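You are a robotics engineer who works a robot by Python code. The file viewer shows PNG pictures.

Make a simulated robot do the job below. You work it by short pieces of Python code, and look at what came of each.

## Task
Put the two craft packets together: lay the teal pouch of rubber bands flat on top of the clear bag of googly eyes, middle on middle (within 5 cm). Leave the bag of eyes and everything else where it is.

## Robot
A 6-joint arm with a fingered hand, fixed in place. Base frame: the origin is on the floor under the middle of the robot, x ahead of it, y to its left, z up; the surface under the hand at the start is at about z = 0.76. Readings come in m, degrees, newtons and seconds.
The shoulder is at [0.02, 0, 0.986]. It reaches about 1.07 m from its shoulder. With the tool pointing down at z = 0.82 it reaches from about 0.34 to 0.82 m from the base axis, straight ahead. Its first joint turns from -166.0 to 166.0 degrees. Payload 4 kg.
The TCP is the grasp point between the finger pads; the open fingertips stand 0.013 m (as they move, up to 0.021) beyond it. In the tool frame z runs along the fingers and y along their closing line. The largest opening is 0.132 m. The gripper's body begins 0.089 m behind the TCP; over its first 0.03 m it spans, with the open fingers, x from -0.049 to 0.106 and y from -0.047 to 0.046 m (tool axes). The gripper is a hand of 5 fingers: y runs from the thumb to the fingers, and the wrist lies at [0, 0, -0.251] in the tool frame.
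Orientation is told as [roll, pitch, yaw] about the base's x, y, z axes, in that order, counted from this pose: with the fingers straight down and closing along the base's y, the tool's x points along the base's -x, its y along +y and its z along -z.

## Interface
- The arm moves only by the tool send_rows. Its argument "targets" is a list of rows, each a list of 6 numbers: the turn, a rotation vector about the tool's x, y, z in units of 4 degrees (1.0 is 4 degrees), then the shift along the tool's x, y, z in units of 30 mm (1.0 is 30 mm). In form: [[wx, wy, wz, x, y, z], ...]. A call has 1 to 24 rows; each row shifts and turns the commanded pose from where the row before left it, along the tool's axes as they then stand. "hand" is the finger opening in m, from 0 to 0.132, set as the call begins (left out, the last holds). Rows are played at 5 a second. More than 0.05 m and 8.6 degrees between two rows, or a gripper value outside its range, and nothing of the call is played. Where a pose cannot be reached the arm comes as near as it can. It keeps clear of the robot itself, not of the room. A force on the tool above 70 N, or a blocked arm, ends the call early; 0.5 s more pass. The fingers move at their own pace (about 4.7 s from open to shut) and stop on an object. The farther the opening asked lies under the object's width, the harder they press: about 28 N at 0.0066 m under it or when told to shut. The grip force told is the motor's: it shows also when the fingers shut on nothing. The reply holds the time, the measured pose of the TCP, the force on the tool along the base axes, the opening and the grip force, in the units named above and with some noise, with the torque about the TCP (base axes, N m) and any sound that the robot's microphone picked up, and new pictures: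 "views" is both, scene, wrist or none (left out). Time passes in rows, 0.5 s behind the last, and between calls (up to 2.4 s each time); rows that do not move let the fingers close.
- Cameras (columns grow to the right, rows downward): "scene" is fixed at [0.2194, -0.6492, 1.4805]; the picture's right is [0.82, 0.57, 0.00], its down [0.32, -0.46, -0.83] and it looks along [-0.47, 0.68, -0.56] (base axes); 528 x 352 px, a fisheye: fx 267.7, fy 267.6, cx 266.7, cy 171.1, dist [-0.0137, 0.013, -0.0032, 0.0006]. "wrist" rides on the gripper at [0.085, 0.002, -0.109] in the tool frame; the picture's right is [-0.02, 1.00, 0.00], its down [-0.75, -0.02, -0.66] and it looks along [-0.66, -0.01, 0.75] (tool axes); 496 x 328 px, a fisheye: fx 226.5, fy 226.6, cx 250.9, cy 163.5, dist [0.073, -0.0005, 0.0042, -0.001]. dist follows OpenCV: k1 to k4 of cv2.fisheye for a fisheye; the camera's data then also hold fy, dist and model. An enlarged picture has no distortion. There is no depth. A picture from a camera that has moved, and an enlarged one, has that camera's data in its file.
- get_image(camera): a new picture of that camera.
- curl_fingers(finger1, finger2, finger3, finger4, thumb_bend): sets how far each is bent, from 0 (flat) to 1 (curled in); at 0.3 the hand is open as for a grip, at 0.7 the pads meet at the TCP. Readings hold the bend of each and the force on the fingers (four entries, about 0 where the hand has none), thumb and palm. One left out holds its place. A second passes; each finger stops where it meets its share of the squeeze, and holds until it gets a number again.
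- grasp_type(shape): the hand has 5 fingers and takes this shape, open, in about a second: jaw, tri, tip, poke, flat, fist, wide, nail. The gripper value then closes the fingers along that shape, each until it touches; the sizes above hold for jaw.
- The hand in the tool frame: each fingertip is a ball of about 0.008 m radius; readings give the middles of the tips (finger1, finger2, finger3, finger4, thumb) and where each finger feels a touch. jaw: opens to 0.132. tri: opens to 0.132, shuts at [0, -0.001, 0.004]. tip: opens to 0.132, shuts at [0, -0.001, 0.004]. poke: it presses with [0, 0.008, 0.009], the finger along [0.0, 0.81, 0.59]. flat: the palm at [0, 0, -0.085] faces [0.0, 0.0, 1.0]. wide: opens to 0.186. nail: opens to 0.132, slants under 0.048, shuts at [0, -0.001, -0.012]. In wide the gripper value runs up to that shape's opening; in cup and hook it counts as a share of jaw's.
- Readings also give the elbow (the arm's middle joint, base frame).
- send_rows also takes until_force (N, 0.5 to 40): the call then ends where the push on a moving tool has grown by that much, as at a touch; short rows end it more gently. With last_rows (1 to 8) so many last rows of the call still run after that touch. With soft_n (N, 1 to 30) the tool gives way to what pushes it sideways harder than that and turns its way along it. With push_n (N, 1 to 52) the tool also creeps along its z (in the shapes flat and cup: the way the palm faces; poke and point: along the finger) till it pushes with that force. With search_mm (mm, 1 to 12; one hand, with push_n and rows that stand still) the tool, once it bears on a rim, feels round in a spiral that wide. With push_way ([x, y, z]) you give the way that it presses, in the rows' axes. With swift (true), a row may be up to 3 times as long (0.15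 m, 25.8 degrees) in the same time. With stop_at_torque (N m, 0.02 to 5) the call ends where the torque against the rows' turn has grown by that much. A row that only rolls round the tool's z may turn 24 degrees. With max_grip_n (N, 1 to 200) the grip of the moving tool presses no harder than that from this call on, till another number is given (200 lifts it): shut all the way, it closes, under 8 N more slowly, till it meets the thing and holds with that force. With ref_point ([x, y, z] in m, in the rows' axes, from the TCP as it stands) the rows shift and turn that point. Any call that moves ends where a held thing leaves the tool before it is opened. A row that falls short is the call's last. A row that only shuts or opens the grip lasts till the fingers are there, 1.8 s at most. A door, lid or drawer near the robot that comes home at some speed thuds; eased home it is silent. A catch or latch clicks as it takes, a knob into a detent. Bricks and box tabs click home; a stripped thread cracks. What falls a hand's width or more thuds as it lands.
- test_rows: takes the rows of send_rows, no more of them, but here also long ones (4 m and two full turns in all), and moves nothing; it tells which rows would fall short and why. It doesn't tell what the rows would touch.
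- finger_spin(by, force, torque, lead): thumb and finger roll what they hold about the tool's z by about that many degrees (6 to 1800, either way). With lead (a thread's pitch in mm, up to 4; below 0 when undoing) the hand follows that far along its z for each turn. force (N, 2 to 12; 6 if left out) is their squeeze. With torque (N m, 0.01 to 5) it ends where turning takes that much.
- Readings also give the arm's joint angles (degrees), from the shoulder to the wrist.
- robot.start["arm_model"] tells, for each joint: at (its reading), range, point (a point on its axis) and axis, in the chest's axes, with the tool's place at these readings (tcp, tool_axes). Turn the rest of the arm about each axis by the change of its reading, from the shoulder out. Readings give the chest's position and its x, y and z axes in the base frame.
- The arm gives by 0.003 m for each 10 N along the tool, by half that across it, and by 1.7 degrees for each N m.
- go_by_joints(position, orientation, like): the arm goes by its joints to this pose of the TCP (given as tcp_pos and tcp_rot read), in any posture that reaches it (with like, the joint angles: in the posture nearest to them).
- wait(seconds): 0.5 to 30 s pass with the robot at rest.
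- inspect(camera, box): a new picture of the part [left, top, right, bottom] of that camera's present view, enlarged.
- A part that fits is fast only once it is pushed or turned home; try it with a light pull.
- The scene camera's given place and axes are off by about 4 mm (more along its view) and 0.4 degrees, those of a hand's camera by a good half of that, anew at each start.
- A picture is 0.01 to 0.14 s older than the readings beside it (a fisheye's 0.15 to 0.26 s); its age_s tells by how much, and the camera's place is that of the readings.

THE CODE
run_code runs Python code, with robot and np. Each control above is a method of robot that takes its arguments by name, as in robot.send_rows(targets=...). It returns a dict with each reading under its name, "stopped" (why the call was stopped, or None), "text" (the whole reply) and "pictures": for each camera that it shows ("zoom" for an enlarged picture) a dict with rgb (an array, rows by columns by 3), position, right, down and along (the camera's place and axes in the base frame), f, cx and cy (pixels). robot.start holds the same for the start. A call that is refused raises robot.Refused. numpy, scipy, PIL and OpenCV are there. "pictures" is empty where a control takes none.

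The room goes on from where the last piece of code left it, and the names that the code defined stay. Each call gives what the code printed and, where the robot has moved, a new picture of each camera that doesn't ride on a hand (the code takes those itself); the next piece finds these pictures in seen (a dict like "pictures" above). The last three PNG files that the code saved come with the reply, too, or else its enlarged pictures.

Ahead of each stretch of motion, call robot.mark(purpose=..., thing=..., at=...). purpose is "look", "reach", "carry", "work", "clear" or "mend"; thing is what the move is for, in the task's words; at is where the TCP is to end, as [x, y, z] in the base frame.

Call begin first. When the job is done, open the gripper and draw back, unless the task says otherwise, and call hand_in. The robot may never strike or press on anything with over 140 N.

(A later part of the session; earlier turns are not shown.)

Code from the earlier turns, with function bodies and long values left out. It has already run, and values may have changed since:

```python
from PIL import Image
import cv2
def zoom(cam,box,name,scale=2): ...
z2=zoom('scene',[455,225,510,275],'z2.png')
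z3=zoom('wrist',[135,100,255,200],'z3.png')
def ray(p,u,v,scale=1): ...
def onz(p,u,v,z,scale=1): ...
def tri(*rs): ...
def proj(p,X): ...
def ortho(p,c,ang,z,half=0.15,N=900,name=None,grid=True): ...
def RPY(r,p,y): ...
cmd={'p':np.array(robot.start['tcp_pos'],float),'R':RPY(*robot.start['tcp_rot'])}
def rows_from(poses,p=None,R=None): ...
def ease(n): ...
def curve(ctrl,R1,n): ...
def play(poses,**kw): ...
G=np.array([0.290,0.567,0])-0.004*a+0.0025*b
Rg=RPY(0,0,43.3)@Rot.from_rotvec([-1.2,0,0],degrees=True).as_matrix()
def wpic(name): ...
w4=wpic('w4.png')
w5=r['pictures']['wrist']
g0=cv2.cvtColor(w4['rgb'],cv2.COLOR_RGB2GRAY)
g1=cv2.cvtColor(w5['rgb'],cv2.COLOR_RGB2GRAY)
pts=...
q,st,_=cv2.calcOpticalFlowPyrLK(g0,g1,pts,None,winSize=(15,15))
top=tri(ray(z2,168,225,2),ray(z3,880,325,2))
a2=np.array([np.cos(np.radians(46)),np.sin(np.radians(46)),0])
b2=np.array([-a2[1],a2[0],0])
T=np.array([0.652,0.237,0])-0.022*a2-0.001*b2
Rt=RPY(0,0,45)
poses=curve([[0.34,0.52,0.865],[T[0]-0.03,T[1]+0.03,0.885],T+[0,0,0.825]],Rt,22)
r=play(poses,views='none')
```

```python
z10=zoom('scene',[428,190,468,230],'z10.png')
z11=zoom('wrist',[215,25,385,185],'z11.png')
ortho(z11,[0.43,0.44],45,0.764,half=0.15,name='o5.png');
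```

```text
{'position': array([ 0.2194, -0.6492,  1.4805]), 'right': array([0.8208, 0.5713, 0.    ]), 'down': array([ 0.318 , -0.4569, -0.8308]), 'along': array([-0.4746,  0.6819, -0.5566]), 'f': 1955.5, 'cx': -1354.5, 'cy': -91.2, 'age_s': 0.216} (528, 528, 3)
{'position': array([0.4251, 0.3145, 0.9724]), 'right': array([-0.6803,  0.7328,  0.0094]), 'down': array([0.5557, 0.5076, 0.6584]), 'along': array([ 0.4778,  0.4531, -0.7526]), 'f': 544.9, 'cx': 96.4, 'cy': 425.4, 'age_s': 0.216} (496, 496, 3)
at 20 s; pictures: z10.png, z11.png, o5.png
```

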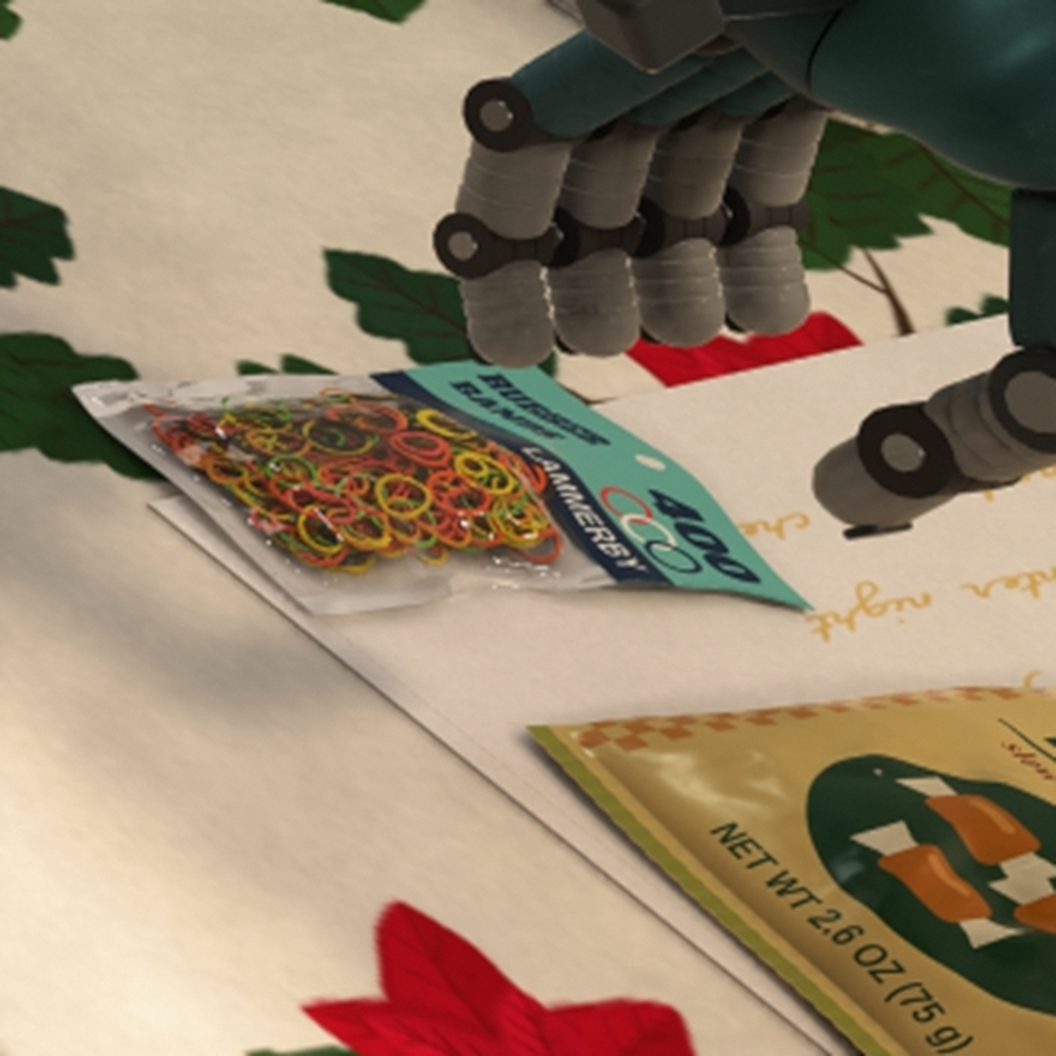

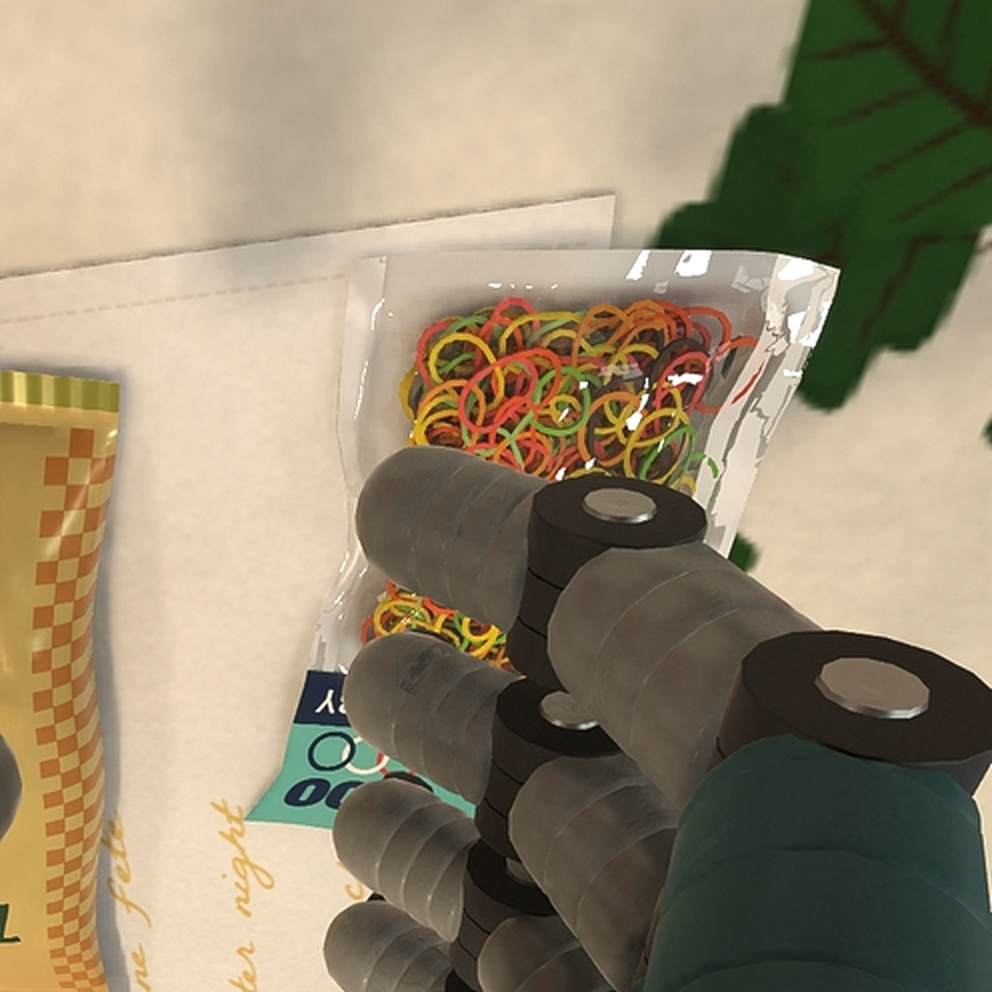

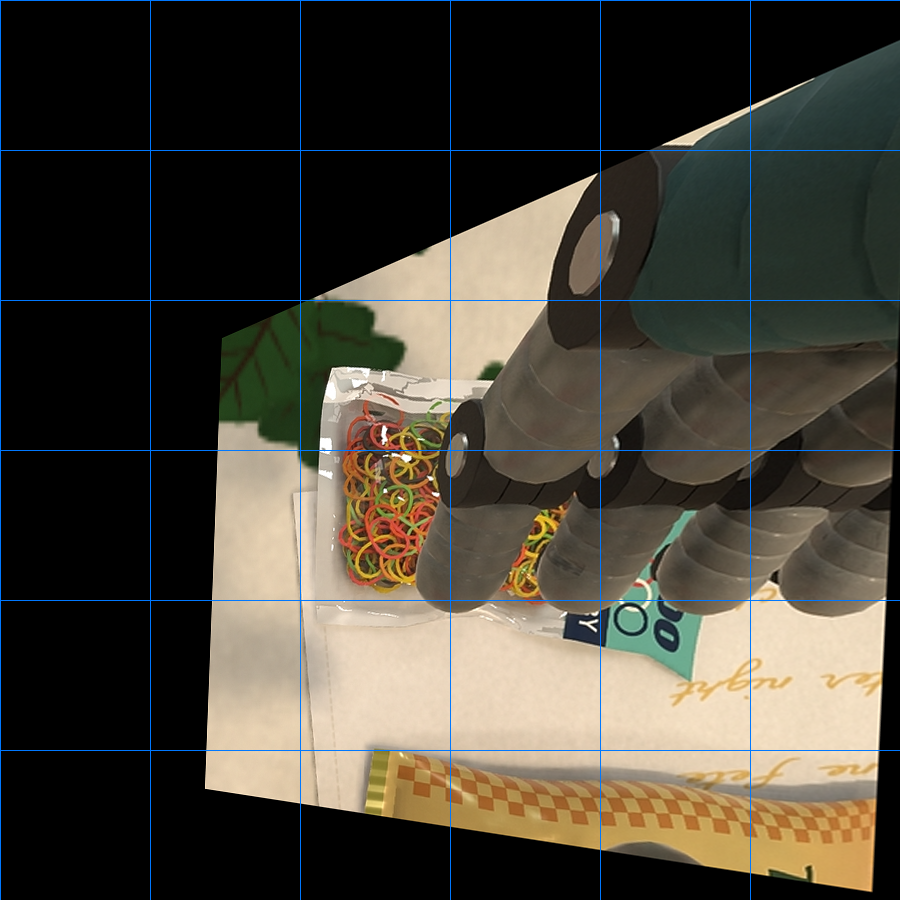

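```python
pairs={'c_teal_near':((813,609),(246,820)),'c_bot_far':((72,385),(840,269)),'c_bot_near':((312,614),(354,258)),'navy':((616,584),(309,671)),'runner':((148,505),(614,194)),'dent':((455,583),(352,545))}
for k,(p,q) in pairs.items():
    print(k,tri(ray(z10,*p,2),ray(z11,*q,2)))
P=[onz(z10,*uv,0.765,2) for uv in [(72,385),(535,360),(813,609),(312,614)]]
for i in range(4): d=P[(i+1)%4]-P[i];print(P[i],np.linalg.norm(d),np.degrees(np.arctan2(d[1],d[0])))
print(np.mean(P,0))
ortho(z10,[0.448,0.433],39,0.765,half=0.12,name='o6.png');
ortho(z11,[0.448,0.433],39,0.765,half=0.12,name='o7.png');
```

```text
c_teal_near (array([0.544 , 0.4447, 0.7616]), [0.0014441435523248598, 0.0014441435523247757])
c_bot_far (array([0.3832, 0.4308, 0.765 ]), [0.00012427685705990806, 0.00012427685705980934])
c_bot_near (array([0.4399, 0.3678, 0.7642]), [0.0007006531859635762, 0.000700653185963663])
navy (array([0.5019, 0.4223, 0.7652]), [0.0012071264498597566, 0.0012071264498598217])
runner (array([0.4037, 0.3931, 0.7621]), [0.0006270103396734133, 0.0006270103396735293])
dent (array([0.4739, 0.4098, 0.7587]), [0.001953380483579749, 0.0019533804835797203])
[0.3832 0.4307 0.765 ] 0.13243029910708926 39.194713672936096
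[0.4859 0.5144 0.765 ] 0.09377126563606586 -51.6750111207811
[0.544  0.4408 0.765 ] 0.1276242767412734 -144.37993305223478
[0.4403 0.3665 0.765 ] 0.08588002313180339 131.61787938052274
[0.4634 0.4381 0.765 ]
at 20 s; pictures: o6.png, o7.png
```

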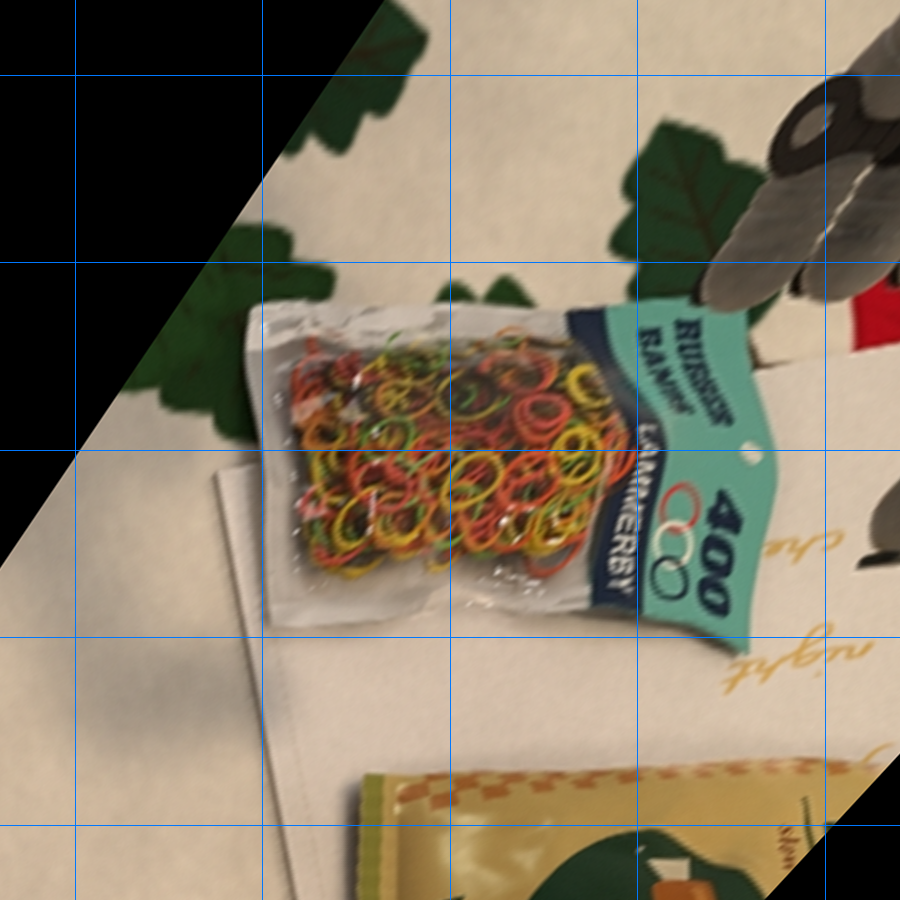

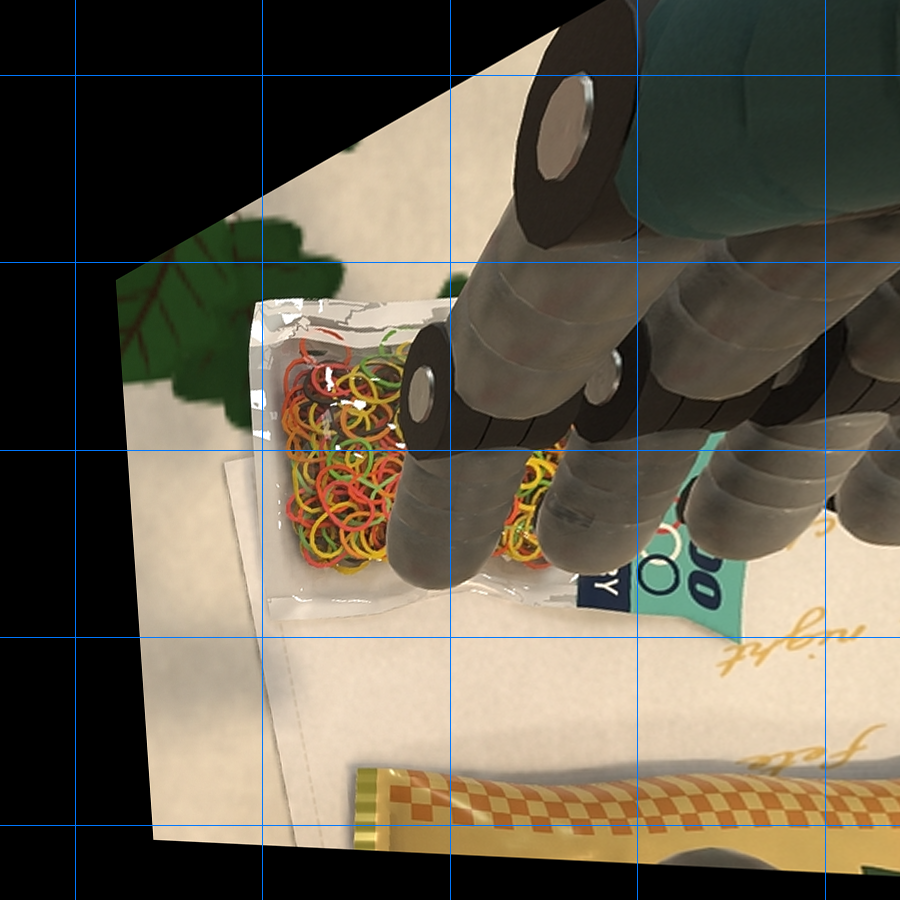

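```python
a=np.array([np.cos(np.radians(39)),np.sin(np.radians(39)),0]);b=np.array([-a[1],a[0],0])
G2=np.array([0.448,0.433,0])+0.001*a-0.0005*b
Rg2=RPY(0,0,38)
robot.mark(purpose='mend',thing='teal pouch of rubber bands',at=[float(G2[0]),float(G2[1]),0.775])
r=play(curve([G2+[0,0,0.865],G2+[0,0,0.84],G2+[0,0,0.784]],Rg2,13),hand=0.104,views='none')
poses=[(G2+[0,0,z],Rg2) for z in (0.781,0.7785,0.7765,0.775)]
r=play(poses,until_force=2.0,views='none')
w7=wpic('w7.png')
z10=zoom('scene',[428,185,468,225],'z10.png')
```

```text
time_s: 22.8
tcp_pos: [0.4485, 0.4336, 0.7822]
tcp_rot: [0.2, 0.2, 38.1]
wrist_force: [-0.1, -0.1, -0.7]
ft_torque: [0.03, 0.02, 0.01]
opening: 0.1043
gripper_force: 0.2
shape: jaw
bend: [0.39, 0.39, 0.38, 0.39, 0.39]
finger forces: [0.0, 0.1, 0.1, 0.1, 0.0, 0.0]
fingertips: [[0.0353, 0.059, 0.0059], [0.0124, 0.0587, 0.0055], [-0.0125, 0.0599, 0.0065], [-0.0353, 0.0594, 0.0054], [0.0006, -0.062, 0.0027]]
joint angles: [-45.2, 44.8, 0.0, 94.7, -0.3, 40.7, -82.8]
elbow: [0.2657, 0.2492, 1.2809]
joints allow a turn about the tool's z of: [250.0, -90.0]
chest position: [-0.0, -0.0005, 0.9852]
chest axes: [[1.0, 0.0, 0.0], [0.0, 1.0, 0.0], [0.0, 0.0, 1.0]]
time_s: 24.2
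tcp_pos: [0.4491, 0.4331, 0.7757]
tcp_rot: [0.2, 0.1, 38.1]
wrist_force: [-0.6, -0.7, 0.5]
ft_torque: [0.03, 0.01, 0.0]
opening: 0.1043
gripper_force: 0.1
shape: jaw
bend: [0.39, 0.39, 0.38, 0.39, 0.39]
finger forces: [0.0, 0.0, 0.0, 0.0, 0.0, 0.0]
fingertips: [[0.0353, 0.059, 0.0059], [0.0124, 0.0587, 0.0055], [-0.0125, 0.0599, 0.0065], [-0.0353, 0.0594, 0.0054], [0.0006, -0.062, 0.0027]]
joint angles: [-45.2, 45.3, 0.0, 95.0, -0.3, 39.8, -82.8]
elbow: [0.2703, 0.2516, 1.2767]
joints allow a turn about the tool's z of: [250.0, -90.0]
chest position: [-0.0, -0.0005, 0.9852]
chest axes: [[1.0, 0.0, 0.0], [0.0, 1.0, 0.0], [0.0, 0.0, 1.0]]
{'position': array([ 0.2194, -0.6492,  1.4805]), 'right': array([0.8208, 0.5713, 0.    ]), 'down': array([ 0.318 , -0.4569, -0.8308]), 'along': array([-0.4746,  0.6819, -0.5566]), 'f': 1969.7, 'cx': -1362.0, 'cy': -47.7, 'age_s': 0.242} (528, 528, 3)
at 24 s; pictures: scene, w7.png, z10.png
```

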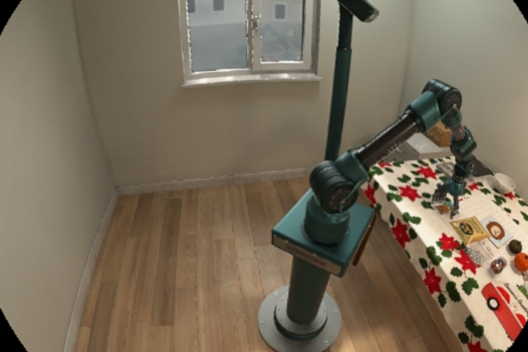

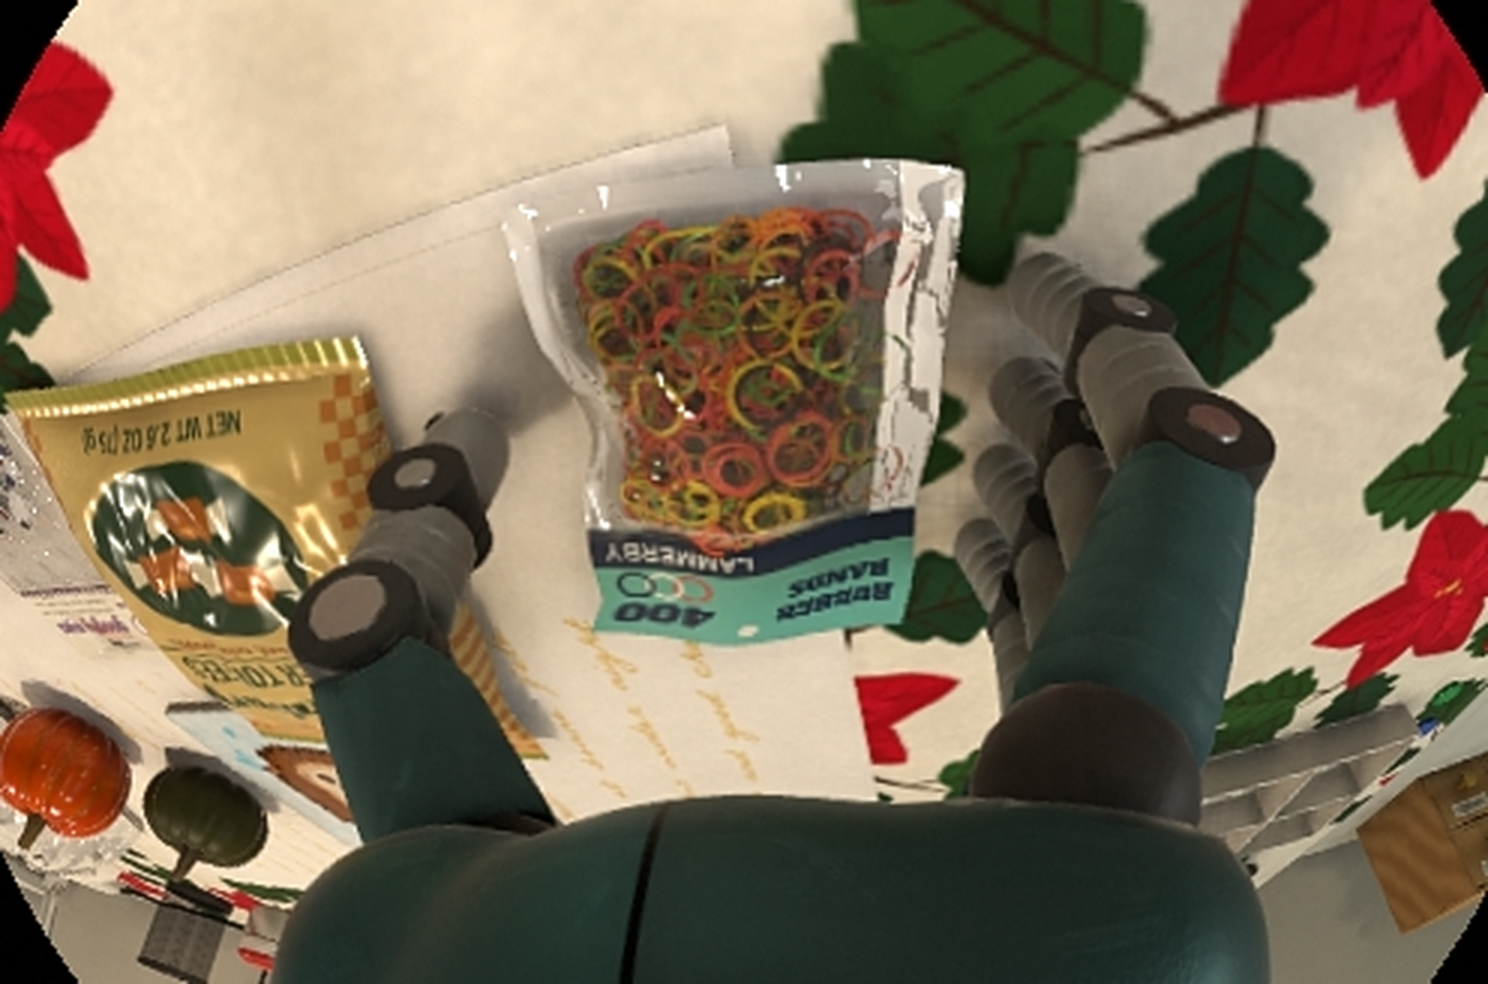

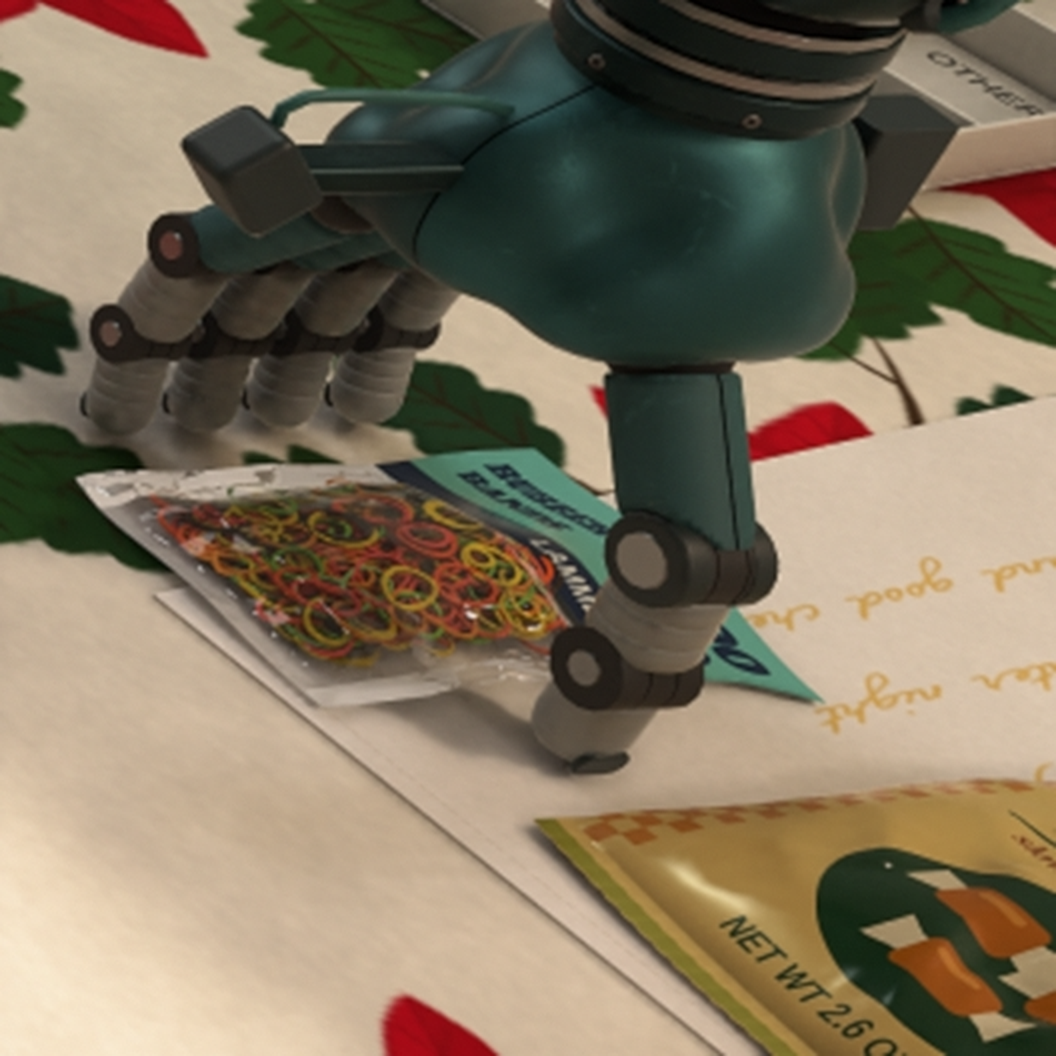

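```python
r=robot.send_rows(targets=[[0]*6]*9,hand=0.02,max_grip_n=8,views='none');print(r['text'])
w8=wpic('w8.png')
z10=zoom('scene',[428,185,468,225],'z10.png')
```

```text
time_s: 28.0
tcp_pos: [0.4491, 0.4331, 0.776]
tcp_rot: [0.2, 0.2, 38.1]
wrist_force: [-0.9, -0.7, 1.0]
mean force: [-0.02, 0.04, 0.41]
ft_torque: [-0.02, 0.01, 0.02]
opening: 0.0167
gripper_force: 0.6
shape: jaw
bend: [0.69, 0.68, 0.68, 0.68, 0.62]
finger forces: [0.0, 0.1, 0.0, 0.0, 0.0, 0.0]
fingertips: [[0.0352, 0.0108, 0.0046], [0.0116, 0.0116, 0.0059], [-0.0126, 0.0103, 0.0042], [-0.0348, 0.011, 0.0045], [-0.0002, -0.022, 0.0031]]
joint angles: [-45.2, 45.3, 0.0, 95.0, -0.3, 39.9, -82.8]
elbow: [0.264, 0.2481, 1.2737]
joints allow a turn about the tool's z of: [250.0, -90.0]
chest position: [-0.0, -0.0005, 0.9852]
chest axes: [[1.0, 0.0, 0.0], [0.0, 1.0, 0.0], [0.0, 0.0, 1.0]]
{'position': array([ 0.2194, -0.6492,  1.4805]), 'right': array([0.8208, 0.5713, 0.    ]), 'down': array([ 0.318 , -0.4569, -0.8308]), 'along': array([-0.4746,  0.6819, -0.5566]), 'f': 1969.7, 'cx': -1362.0, 'cy': -47.7, 'age_s': 0.236} (528, 528, 3)
at 29 s; pictures: scene, w8.png, z10.png
```

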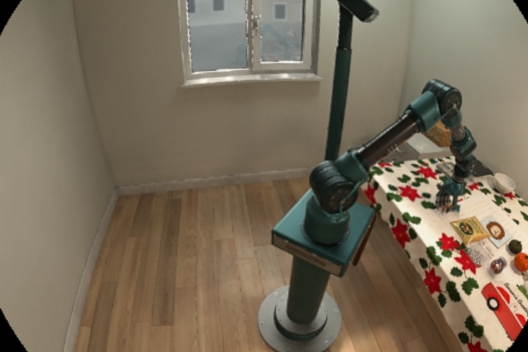

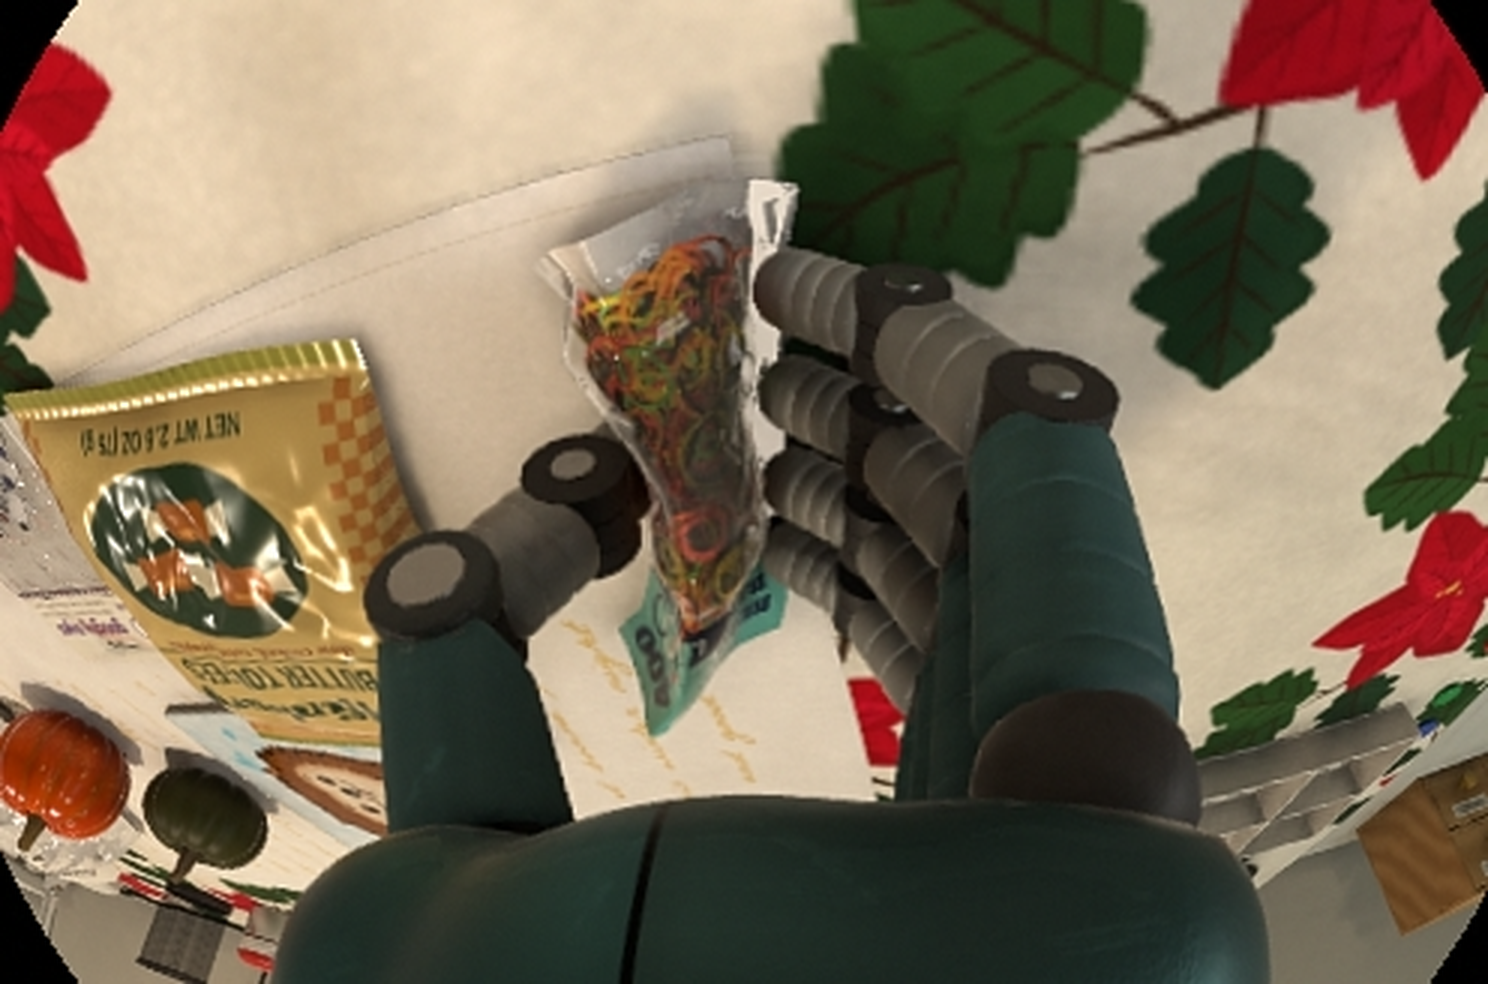

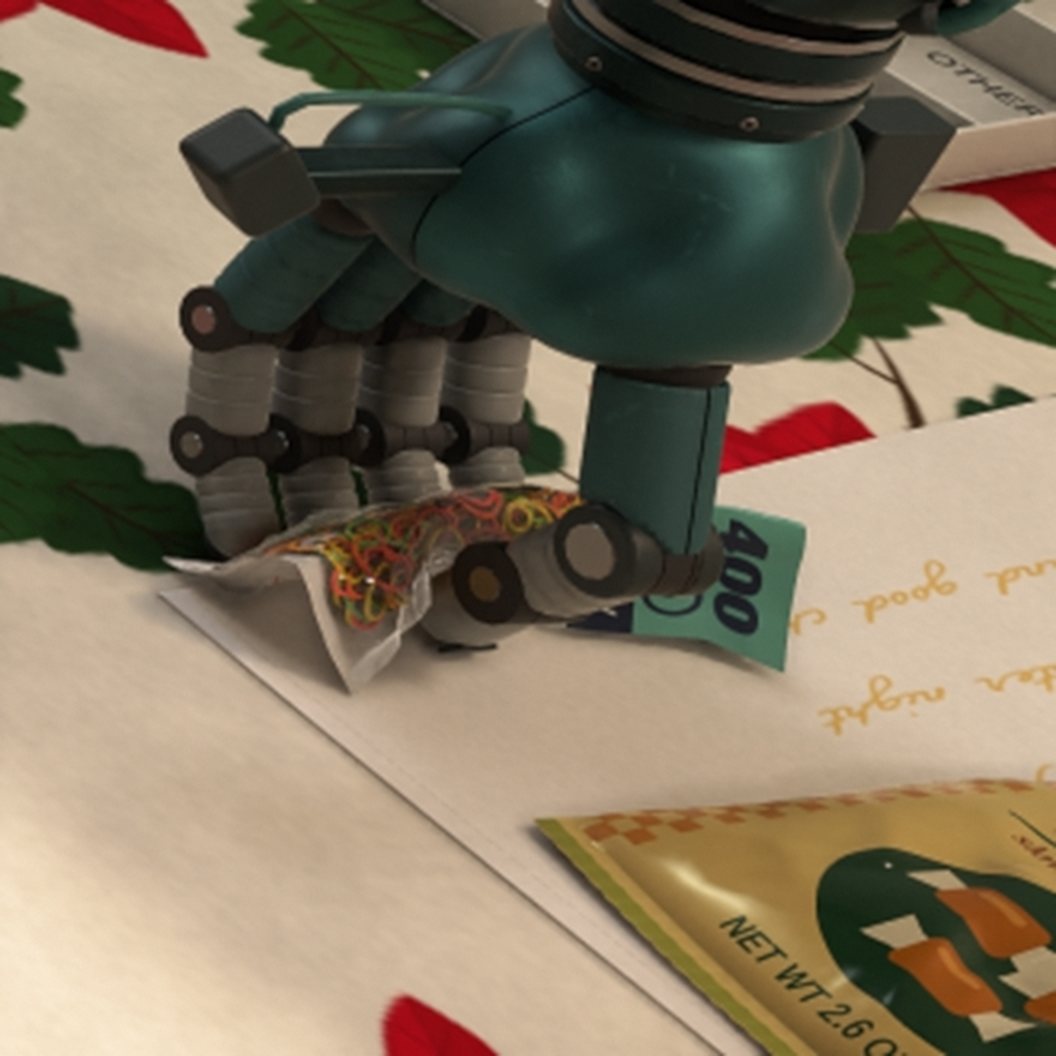

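```python
r=robot.send_rows(targets=[[0]*6]*3,hand=0.0,max_grip_n=5,views='none');print(r['text'])
w8=wpic('w8.png')
z10=zoom('scene',[428,185,468,225],'z10.png')
```

```text
time_s: 32.6
tcp_pos: [0.449, 0.4331, 0.776]
tcp_rot: [0.2, 0.1, 38.1]
wrist_force: [0.0, -0.2, 1.5]
mean force: [-0.19, 0.27, 0.83]
ft_torque: [0.02, -0.03, 0.01]
opening: 0.0085
gripper_force: 5.4
shape: jaw
bend: [0.7, 0.7, 0.7, 0.7, 0.65]
finger forces: [0.0, 0.0, 0.0, 0.0, 0.0, 0.1]
fingertips: [[0.0345, 0.0065, 0.0053], [0.011, 0.0092, 0.0047], [-0.0131, 0.0078, 0.0056], [-0.0354, 0.0074, 0.0046], [0.0005, -0.0167, 0.0019]]
joint angles: [-45.2, 45.3, 0.0, 95.0, -0.3, 39.9, -82.8]
elbow: [0.2689, 0.2496, 1.2774]
joints allow a turn about the tool's z of: [250.0, -90.0]
chest position: [-0.0, -0.0005, 0.9852]
chest axes: [[1.0, 0.0, 0.0], [0.0, 1.0, 0.0], [0.0, 0.0, 1.0]]
{'position': array([ 0.2194, -0.6492,  1.4805]), 'right': array([0.8208, 0.5713, 0.    ]), 'down': array([ 0.318 , -0.4569, -0.8308]), 'along': array([-0.4746,  0.6819, -0.5566]), 'f': 1969.7, 'cx': -1362.0, 'cy': -47.7, 'age_s': 0.246} (528, 528, 3)
at 34 s; pictures: scene, w8.png, z10.png
```

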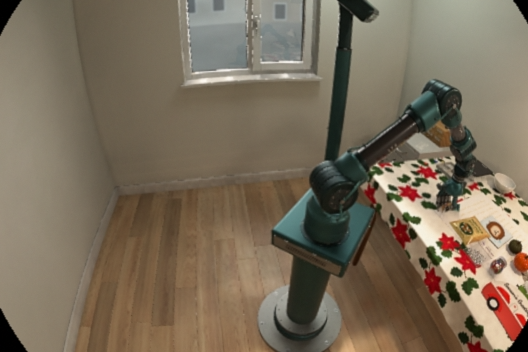

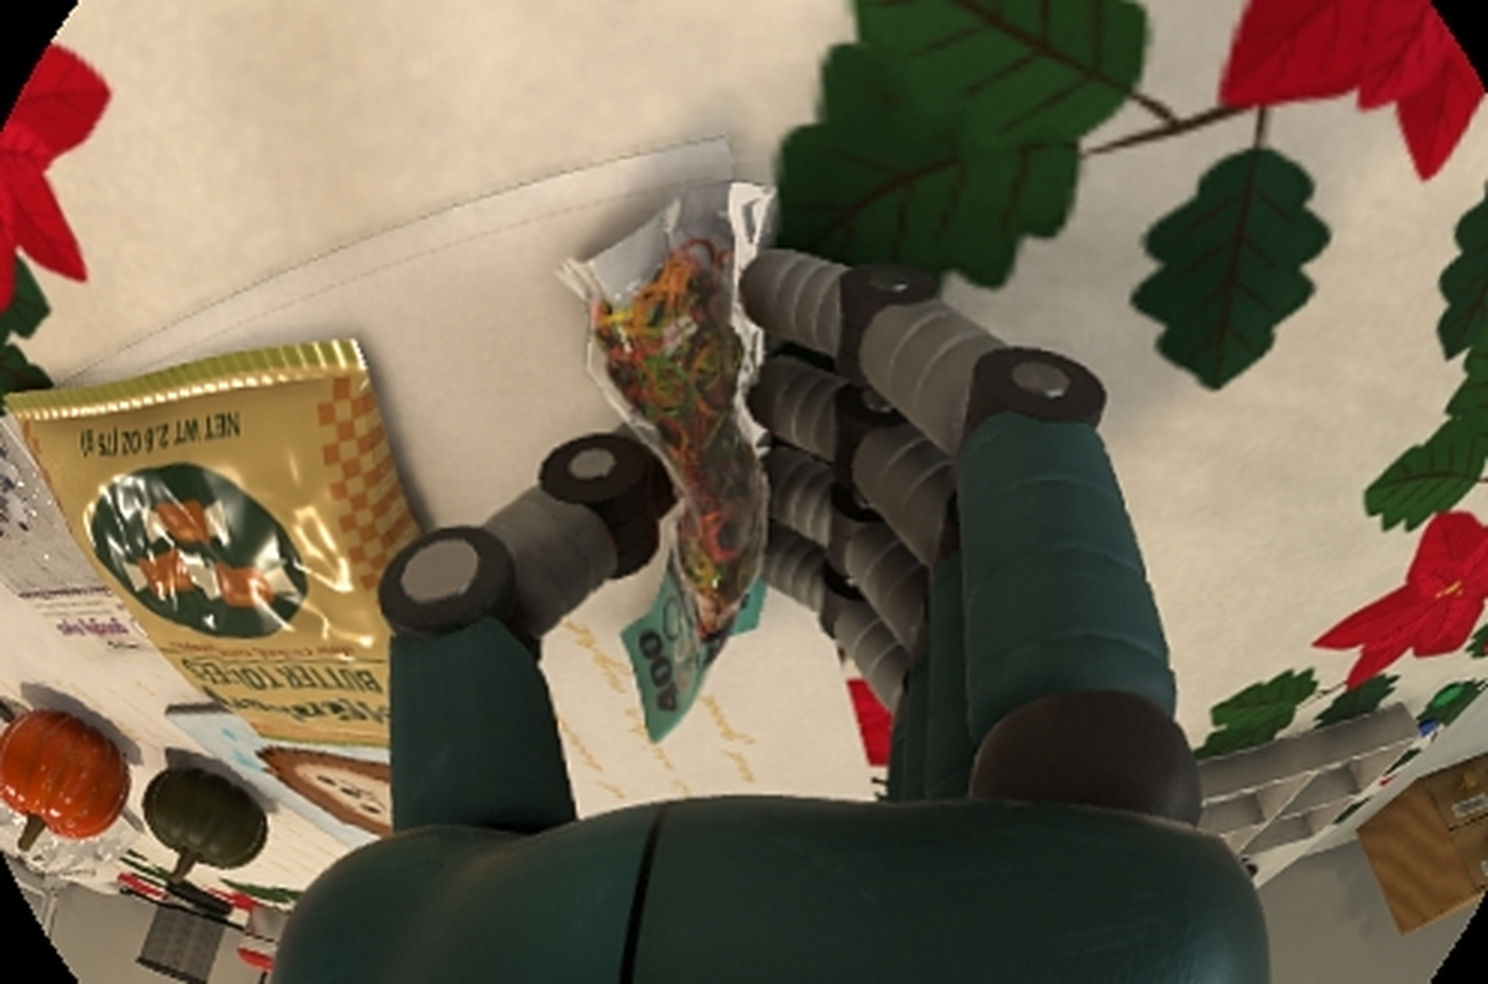

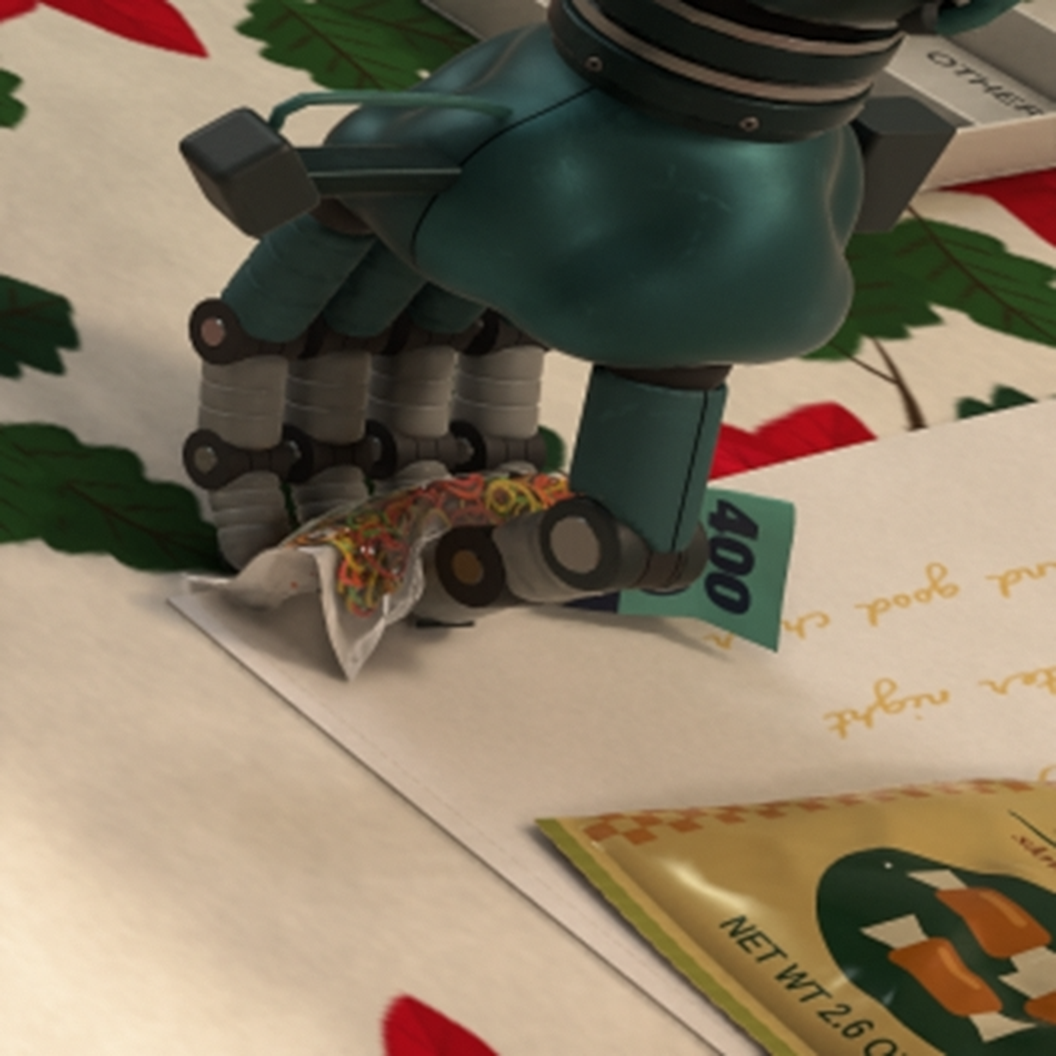

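```python
robot.mark(purpose='carry',thing='teal pouch of rubber bands',at=[float(T[0]),float(T[1]),0.79])
r=play(curve([G2+[0,0,0.808]],Rg2,5),views='none')
w9=wpic('w9.png')
z10=zoom('scene',[428,185,468,225],'z10.png')
```

```text
time_s: 35.0
tcp_pos: [0.4484, 0.4324, 0.8084]
tcp_rot: [0.2, 0.1, 38.1]
wrist_force: [-0.5, 0.3, 0.2]
ft_torque: [-0.02, 0.02, 0.02]
opening: 0.003
gripper_force: 4.7
shape: jaw
bend: [0.72, 0.72, 0.71, 0.72, 0.66]
finger forces: [0.0, 0.1, 0.0, 0.0, 0.1, 0.1]
fingertips: [[0.0345, 0.0034, 0.0033], [0.0121, 0.0047, 0.0057], [-0.0118, 0.005, 0.0051], [-0.0344, 0.0032, 0.0049], [0.0005, -0.0142, 0.0019]]
joint angles: [-45.2, 42.5, 0.0, 94.4, -0.3, 43.3, -82.7]
elbow: [0.2559, 0.2384, 1.2923]
joints allow a turn about the tool's z of: [250.0, -90.0]
chest position: [-0.0, -0.0005, 0.9852]
chest axes: [[1.0, 0.0, 0.0], [0.0, 1.0, 0.0], [0.0, 0.0, 1.0]]
{'position': array([ 0.2194, -0.6492,  1.4805]), 'right': array([0.8208, 0.5713, 0.    ]), 'down': array([ 0.318 , -0.4569, -0.8308]), 'along': array([-0.4746,  0.6819, -0.5566]), 'f': 1969.7, 'cx': -1362.0, 'cy': -47.7, 'age_s': 0.224} (528, 528, 3)
at 35 s; pictures: scene, w9.png, z10.png
```

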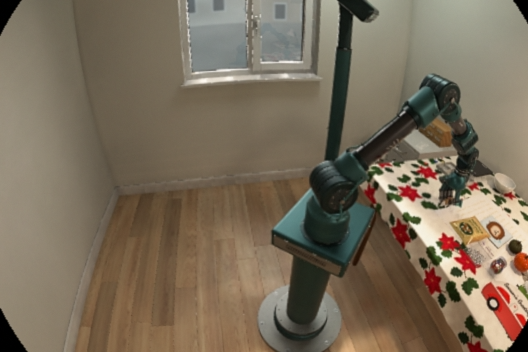

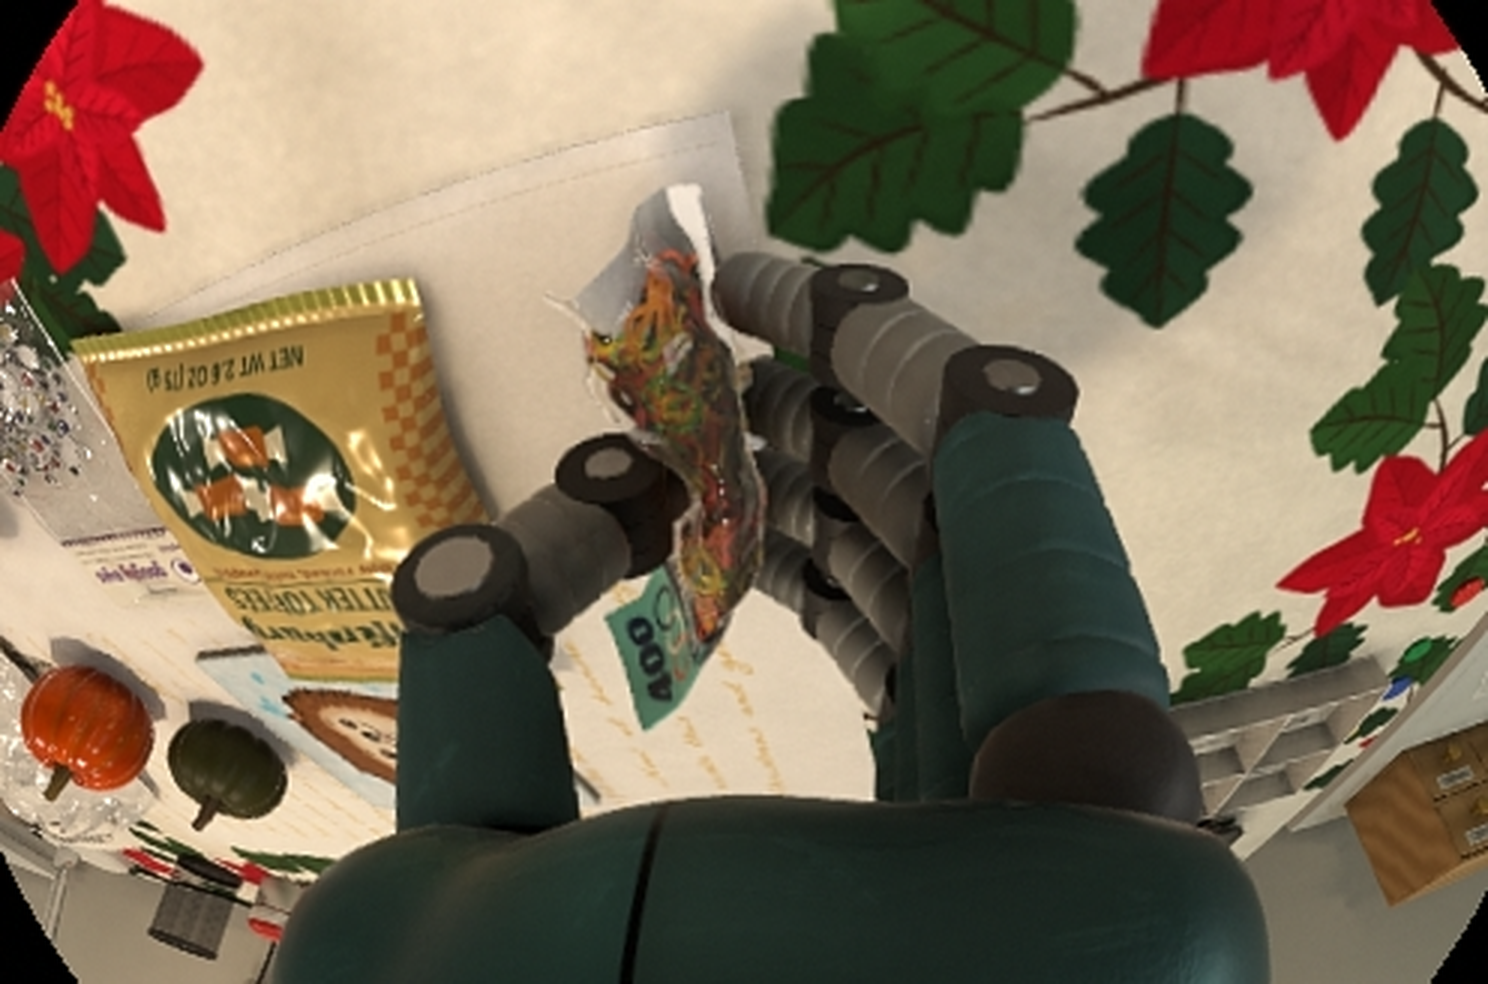

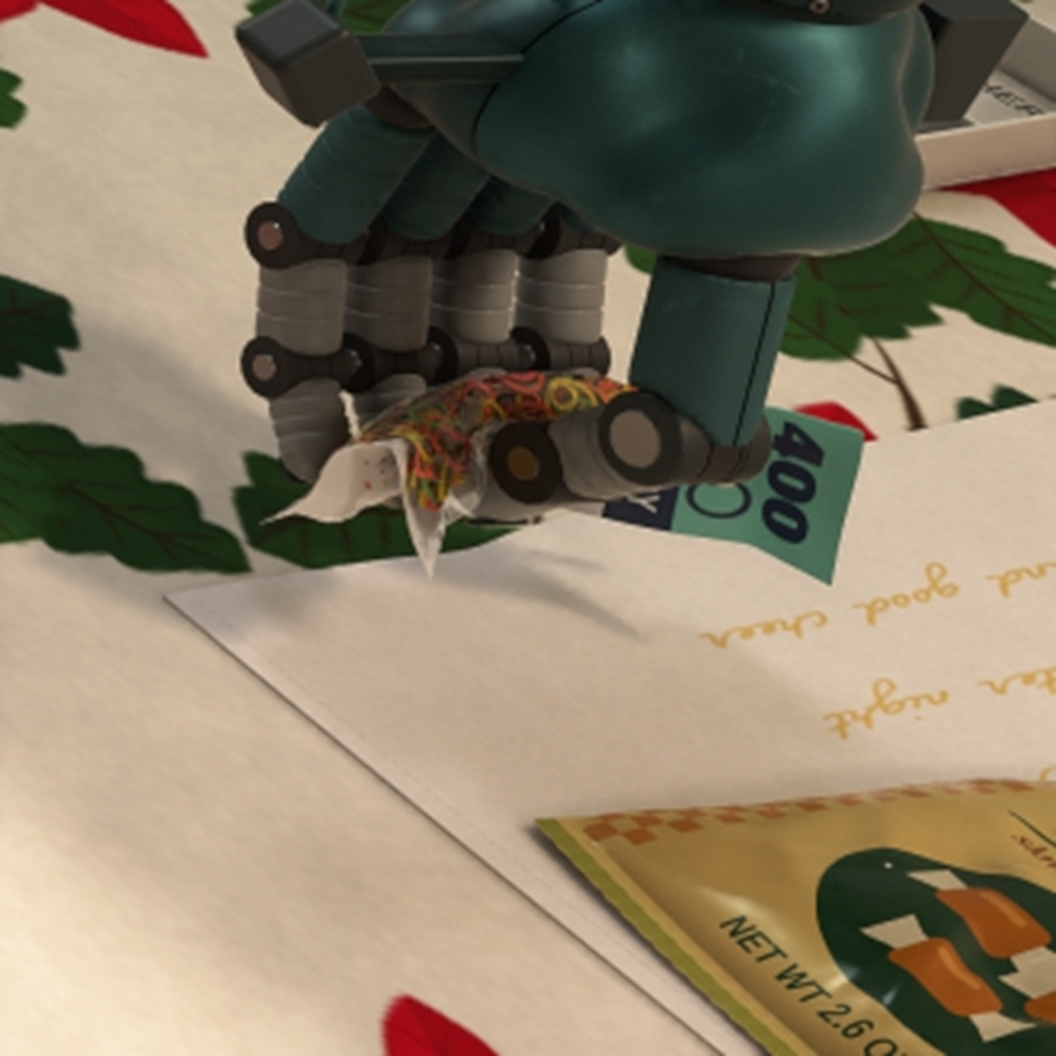

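```python
T=np.array([0.652,0.237,0])-0.023*a2+0.003*b2
Rt=RPY(0,0,45)
robot.mark(purpose='carry',thing='teal pouch of rubber bands',at=[float(T[0]),float(T[1]),0.79])
poses=curve([G2+[0.025,-0.028,0.85],T+[-0.025,0.028,0.86],T+[0,0,0.806]],Rt,16)
r=play(poses,views='none')
w10=wpic('w10.png')
z9=zoom('scene',[458,225,508,275],'z9.png')
```

```text
time_s: 38.7
tcp_pos: [0.6361, 0.2249, 0.8065]
tcp_rot: [0.0, 0.0, 45.1]
wrist_force: [-0.3, 0.2, -0.4]
ft_torque: [0.01, -0.02, 0.01]
opening: 0.0029
gripper_force: 4.7
shape: jaw
bend: [0.72, 0.72, 0.71, 0.72, 0.67]
finger forces: [0.0, 0.0, 0.0, 0.1, 0.1, 0.0]
fingertips: [[0.0351, 0.0027, 0.0054], [0.0121, 0.0047, 0.0057], [-0.0118, 0.005, 0.0051], [-0.0344, 0.0032, 0.0049], [-0.0002, -0.013, 0.0015]]
joint angles: [-19.9, 47.2, 0.0, 84.3, -0.1, 48.5, -115.0]
elbow: [0.3617, 0.1227, 1.2631]
joints allow a turn about the tool's z of: [280.0, -50.0]
chest position: [-0.0, -0.0005, 0.9852]
chest axes: [[1.0, 0.0, 0.0], [0.0, 1.0, 0.0], [0.0, 0.0, 1.0]]
{'position': array([ 0.2194, -0.6492,  1.4805]), 'right': array([0.8208, 0.5713, 0.    ]), 'down': array([ 0.318 , -0.4569, -0.8308]), 'along': array([-0.4746,  0.6819, -0.5566]), 'f': 1066.3, 'cx': -947.6, 'cy': -187.5, 'age_s': 0.227} (528, 528, 3)
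at 40 s; pictures: scene, w10.png, z9.png
```

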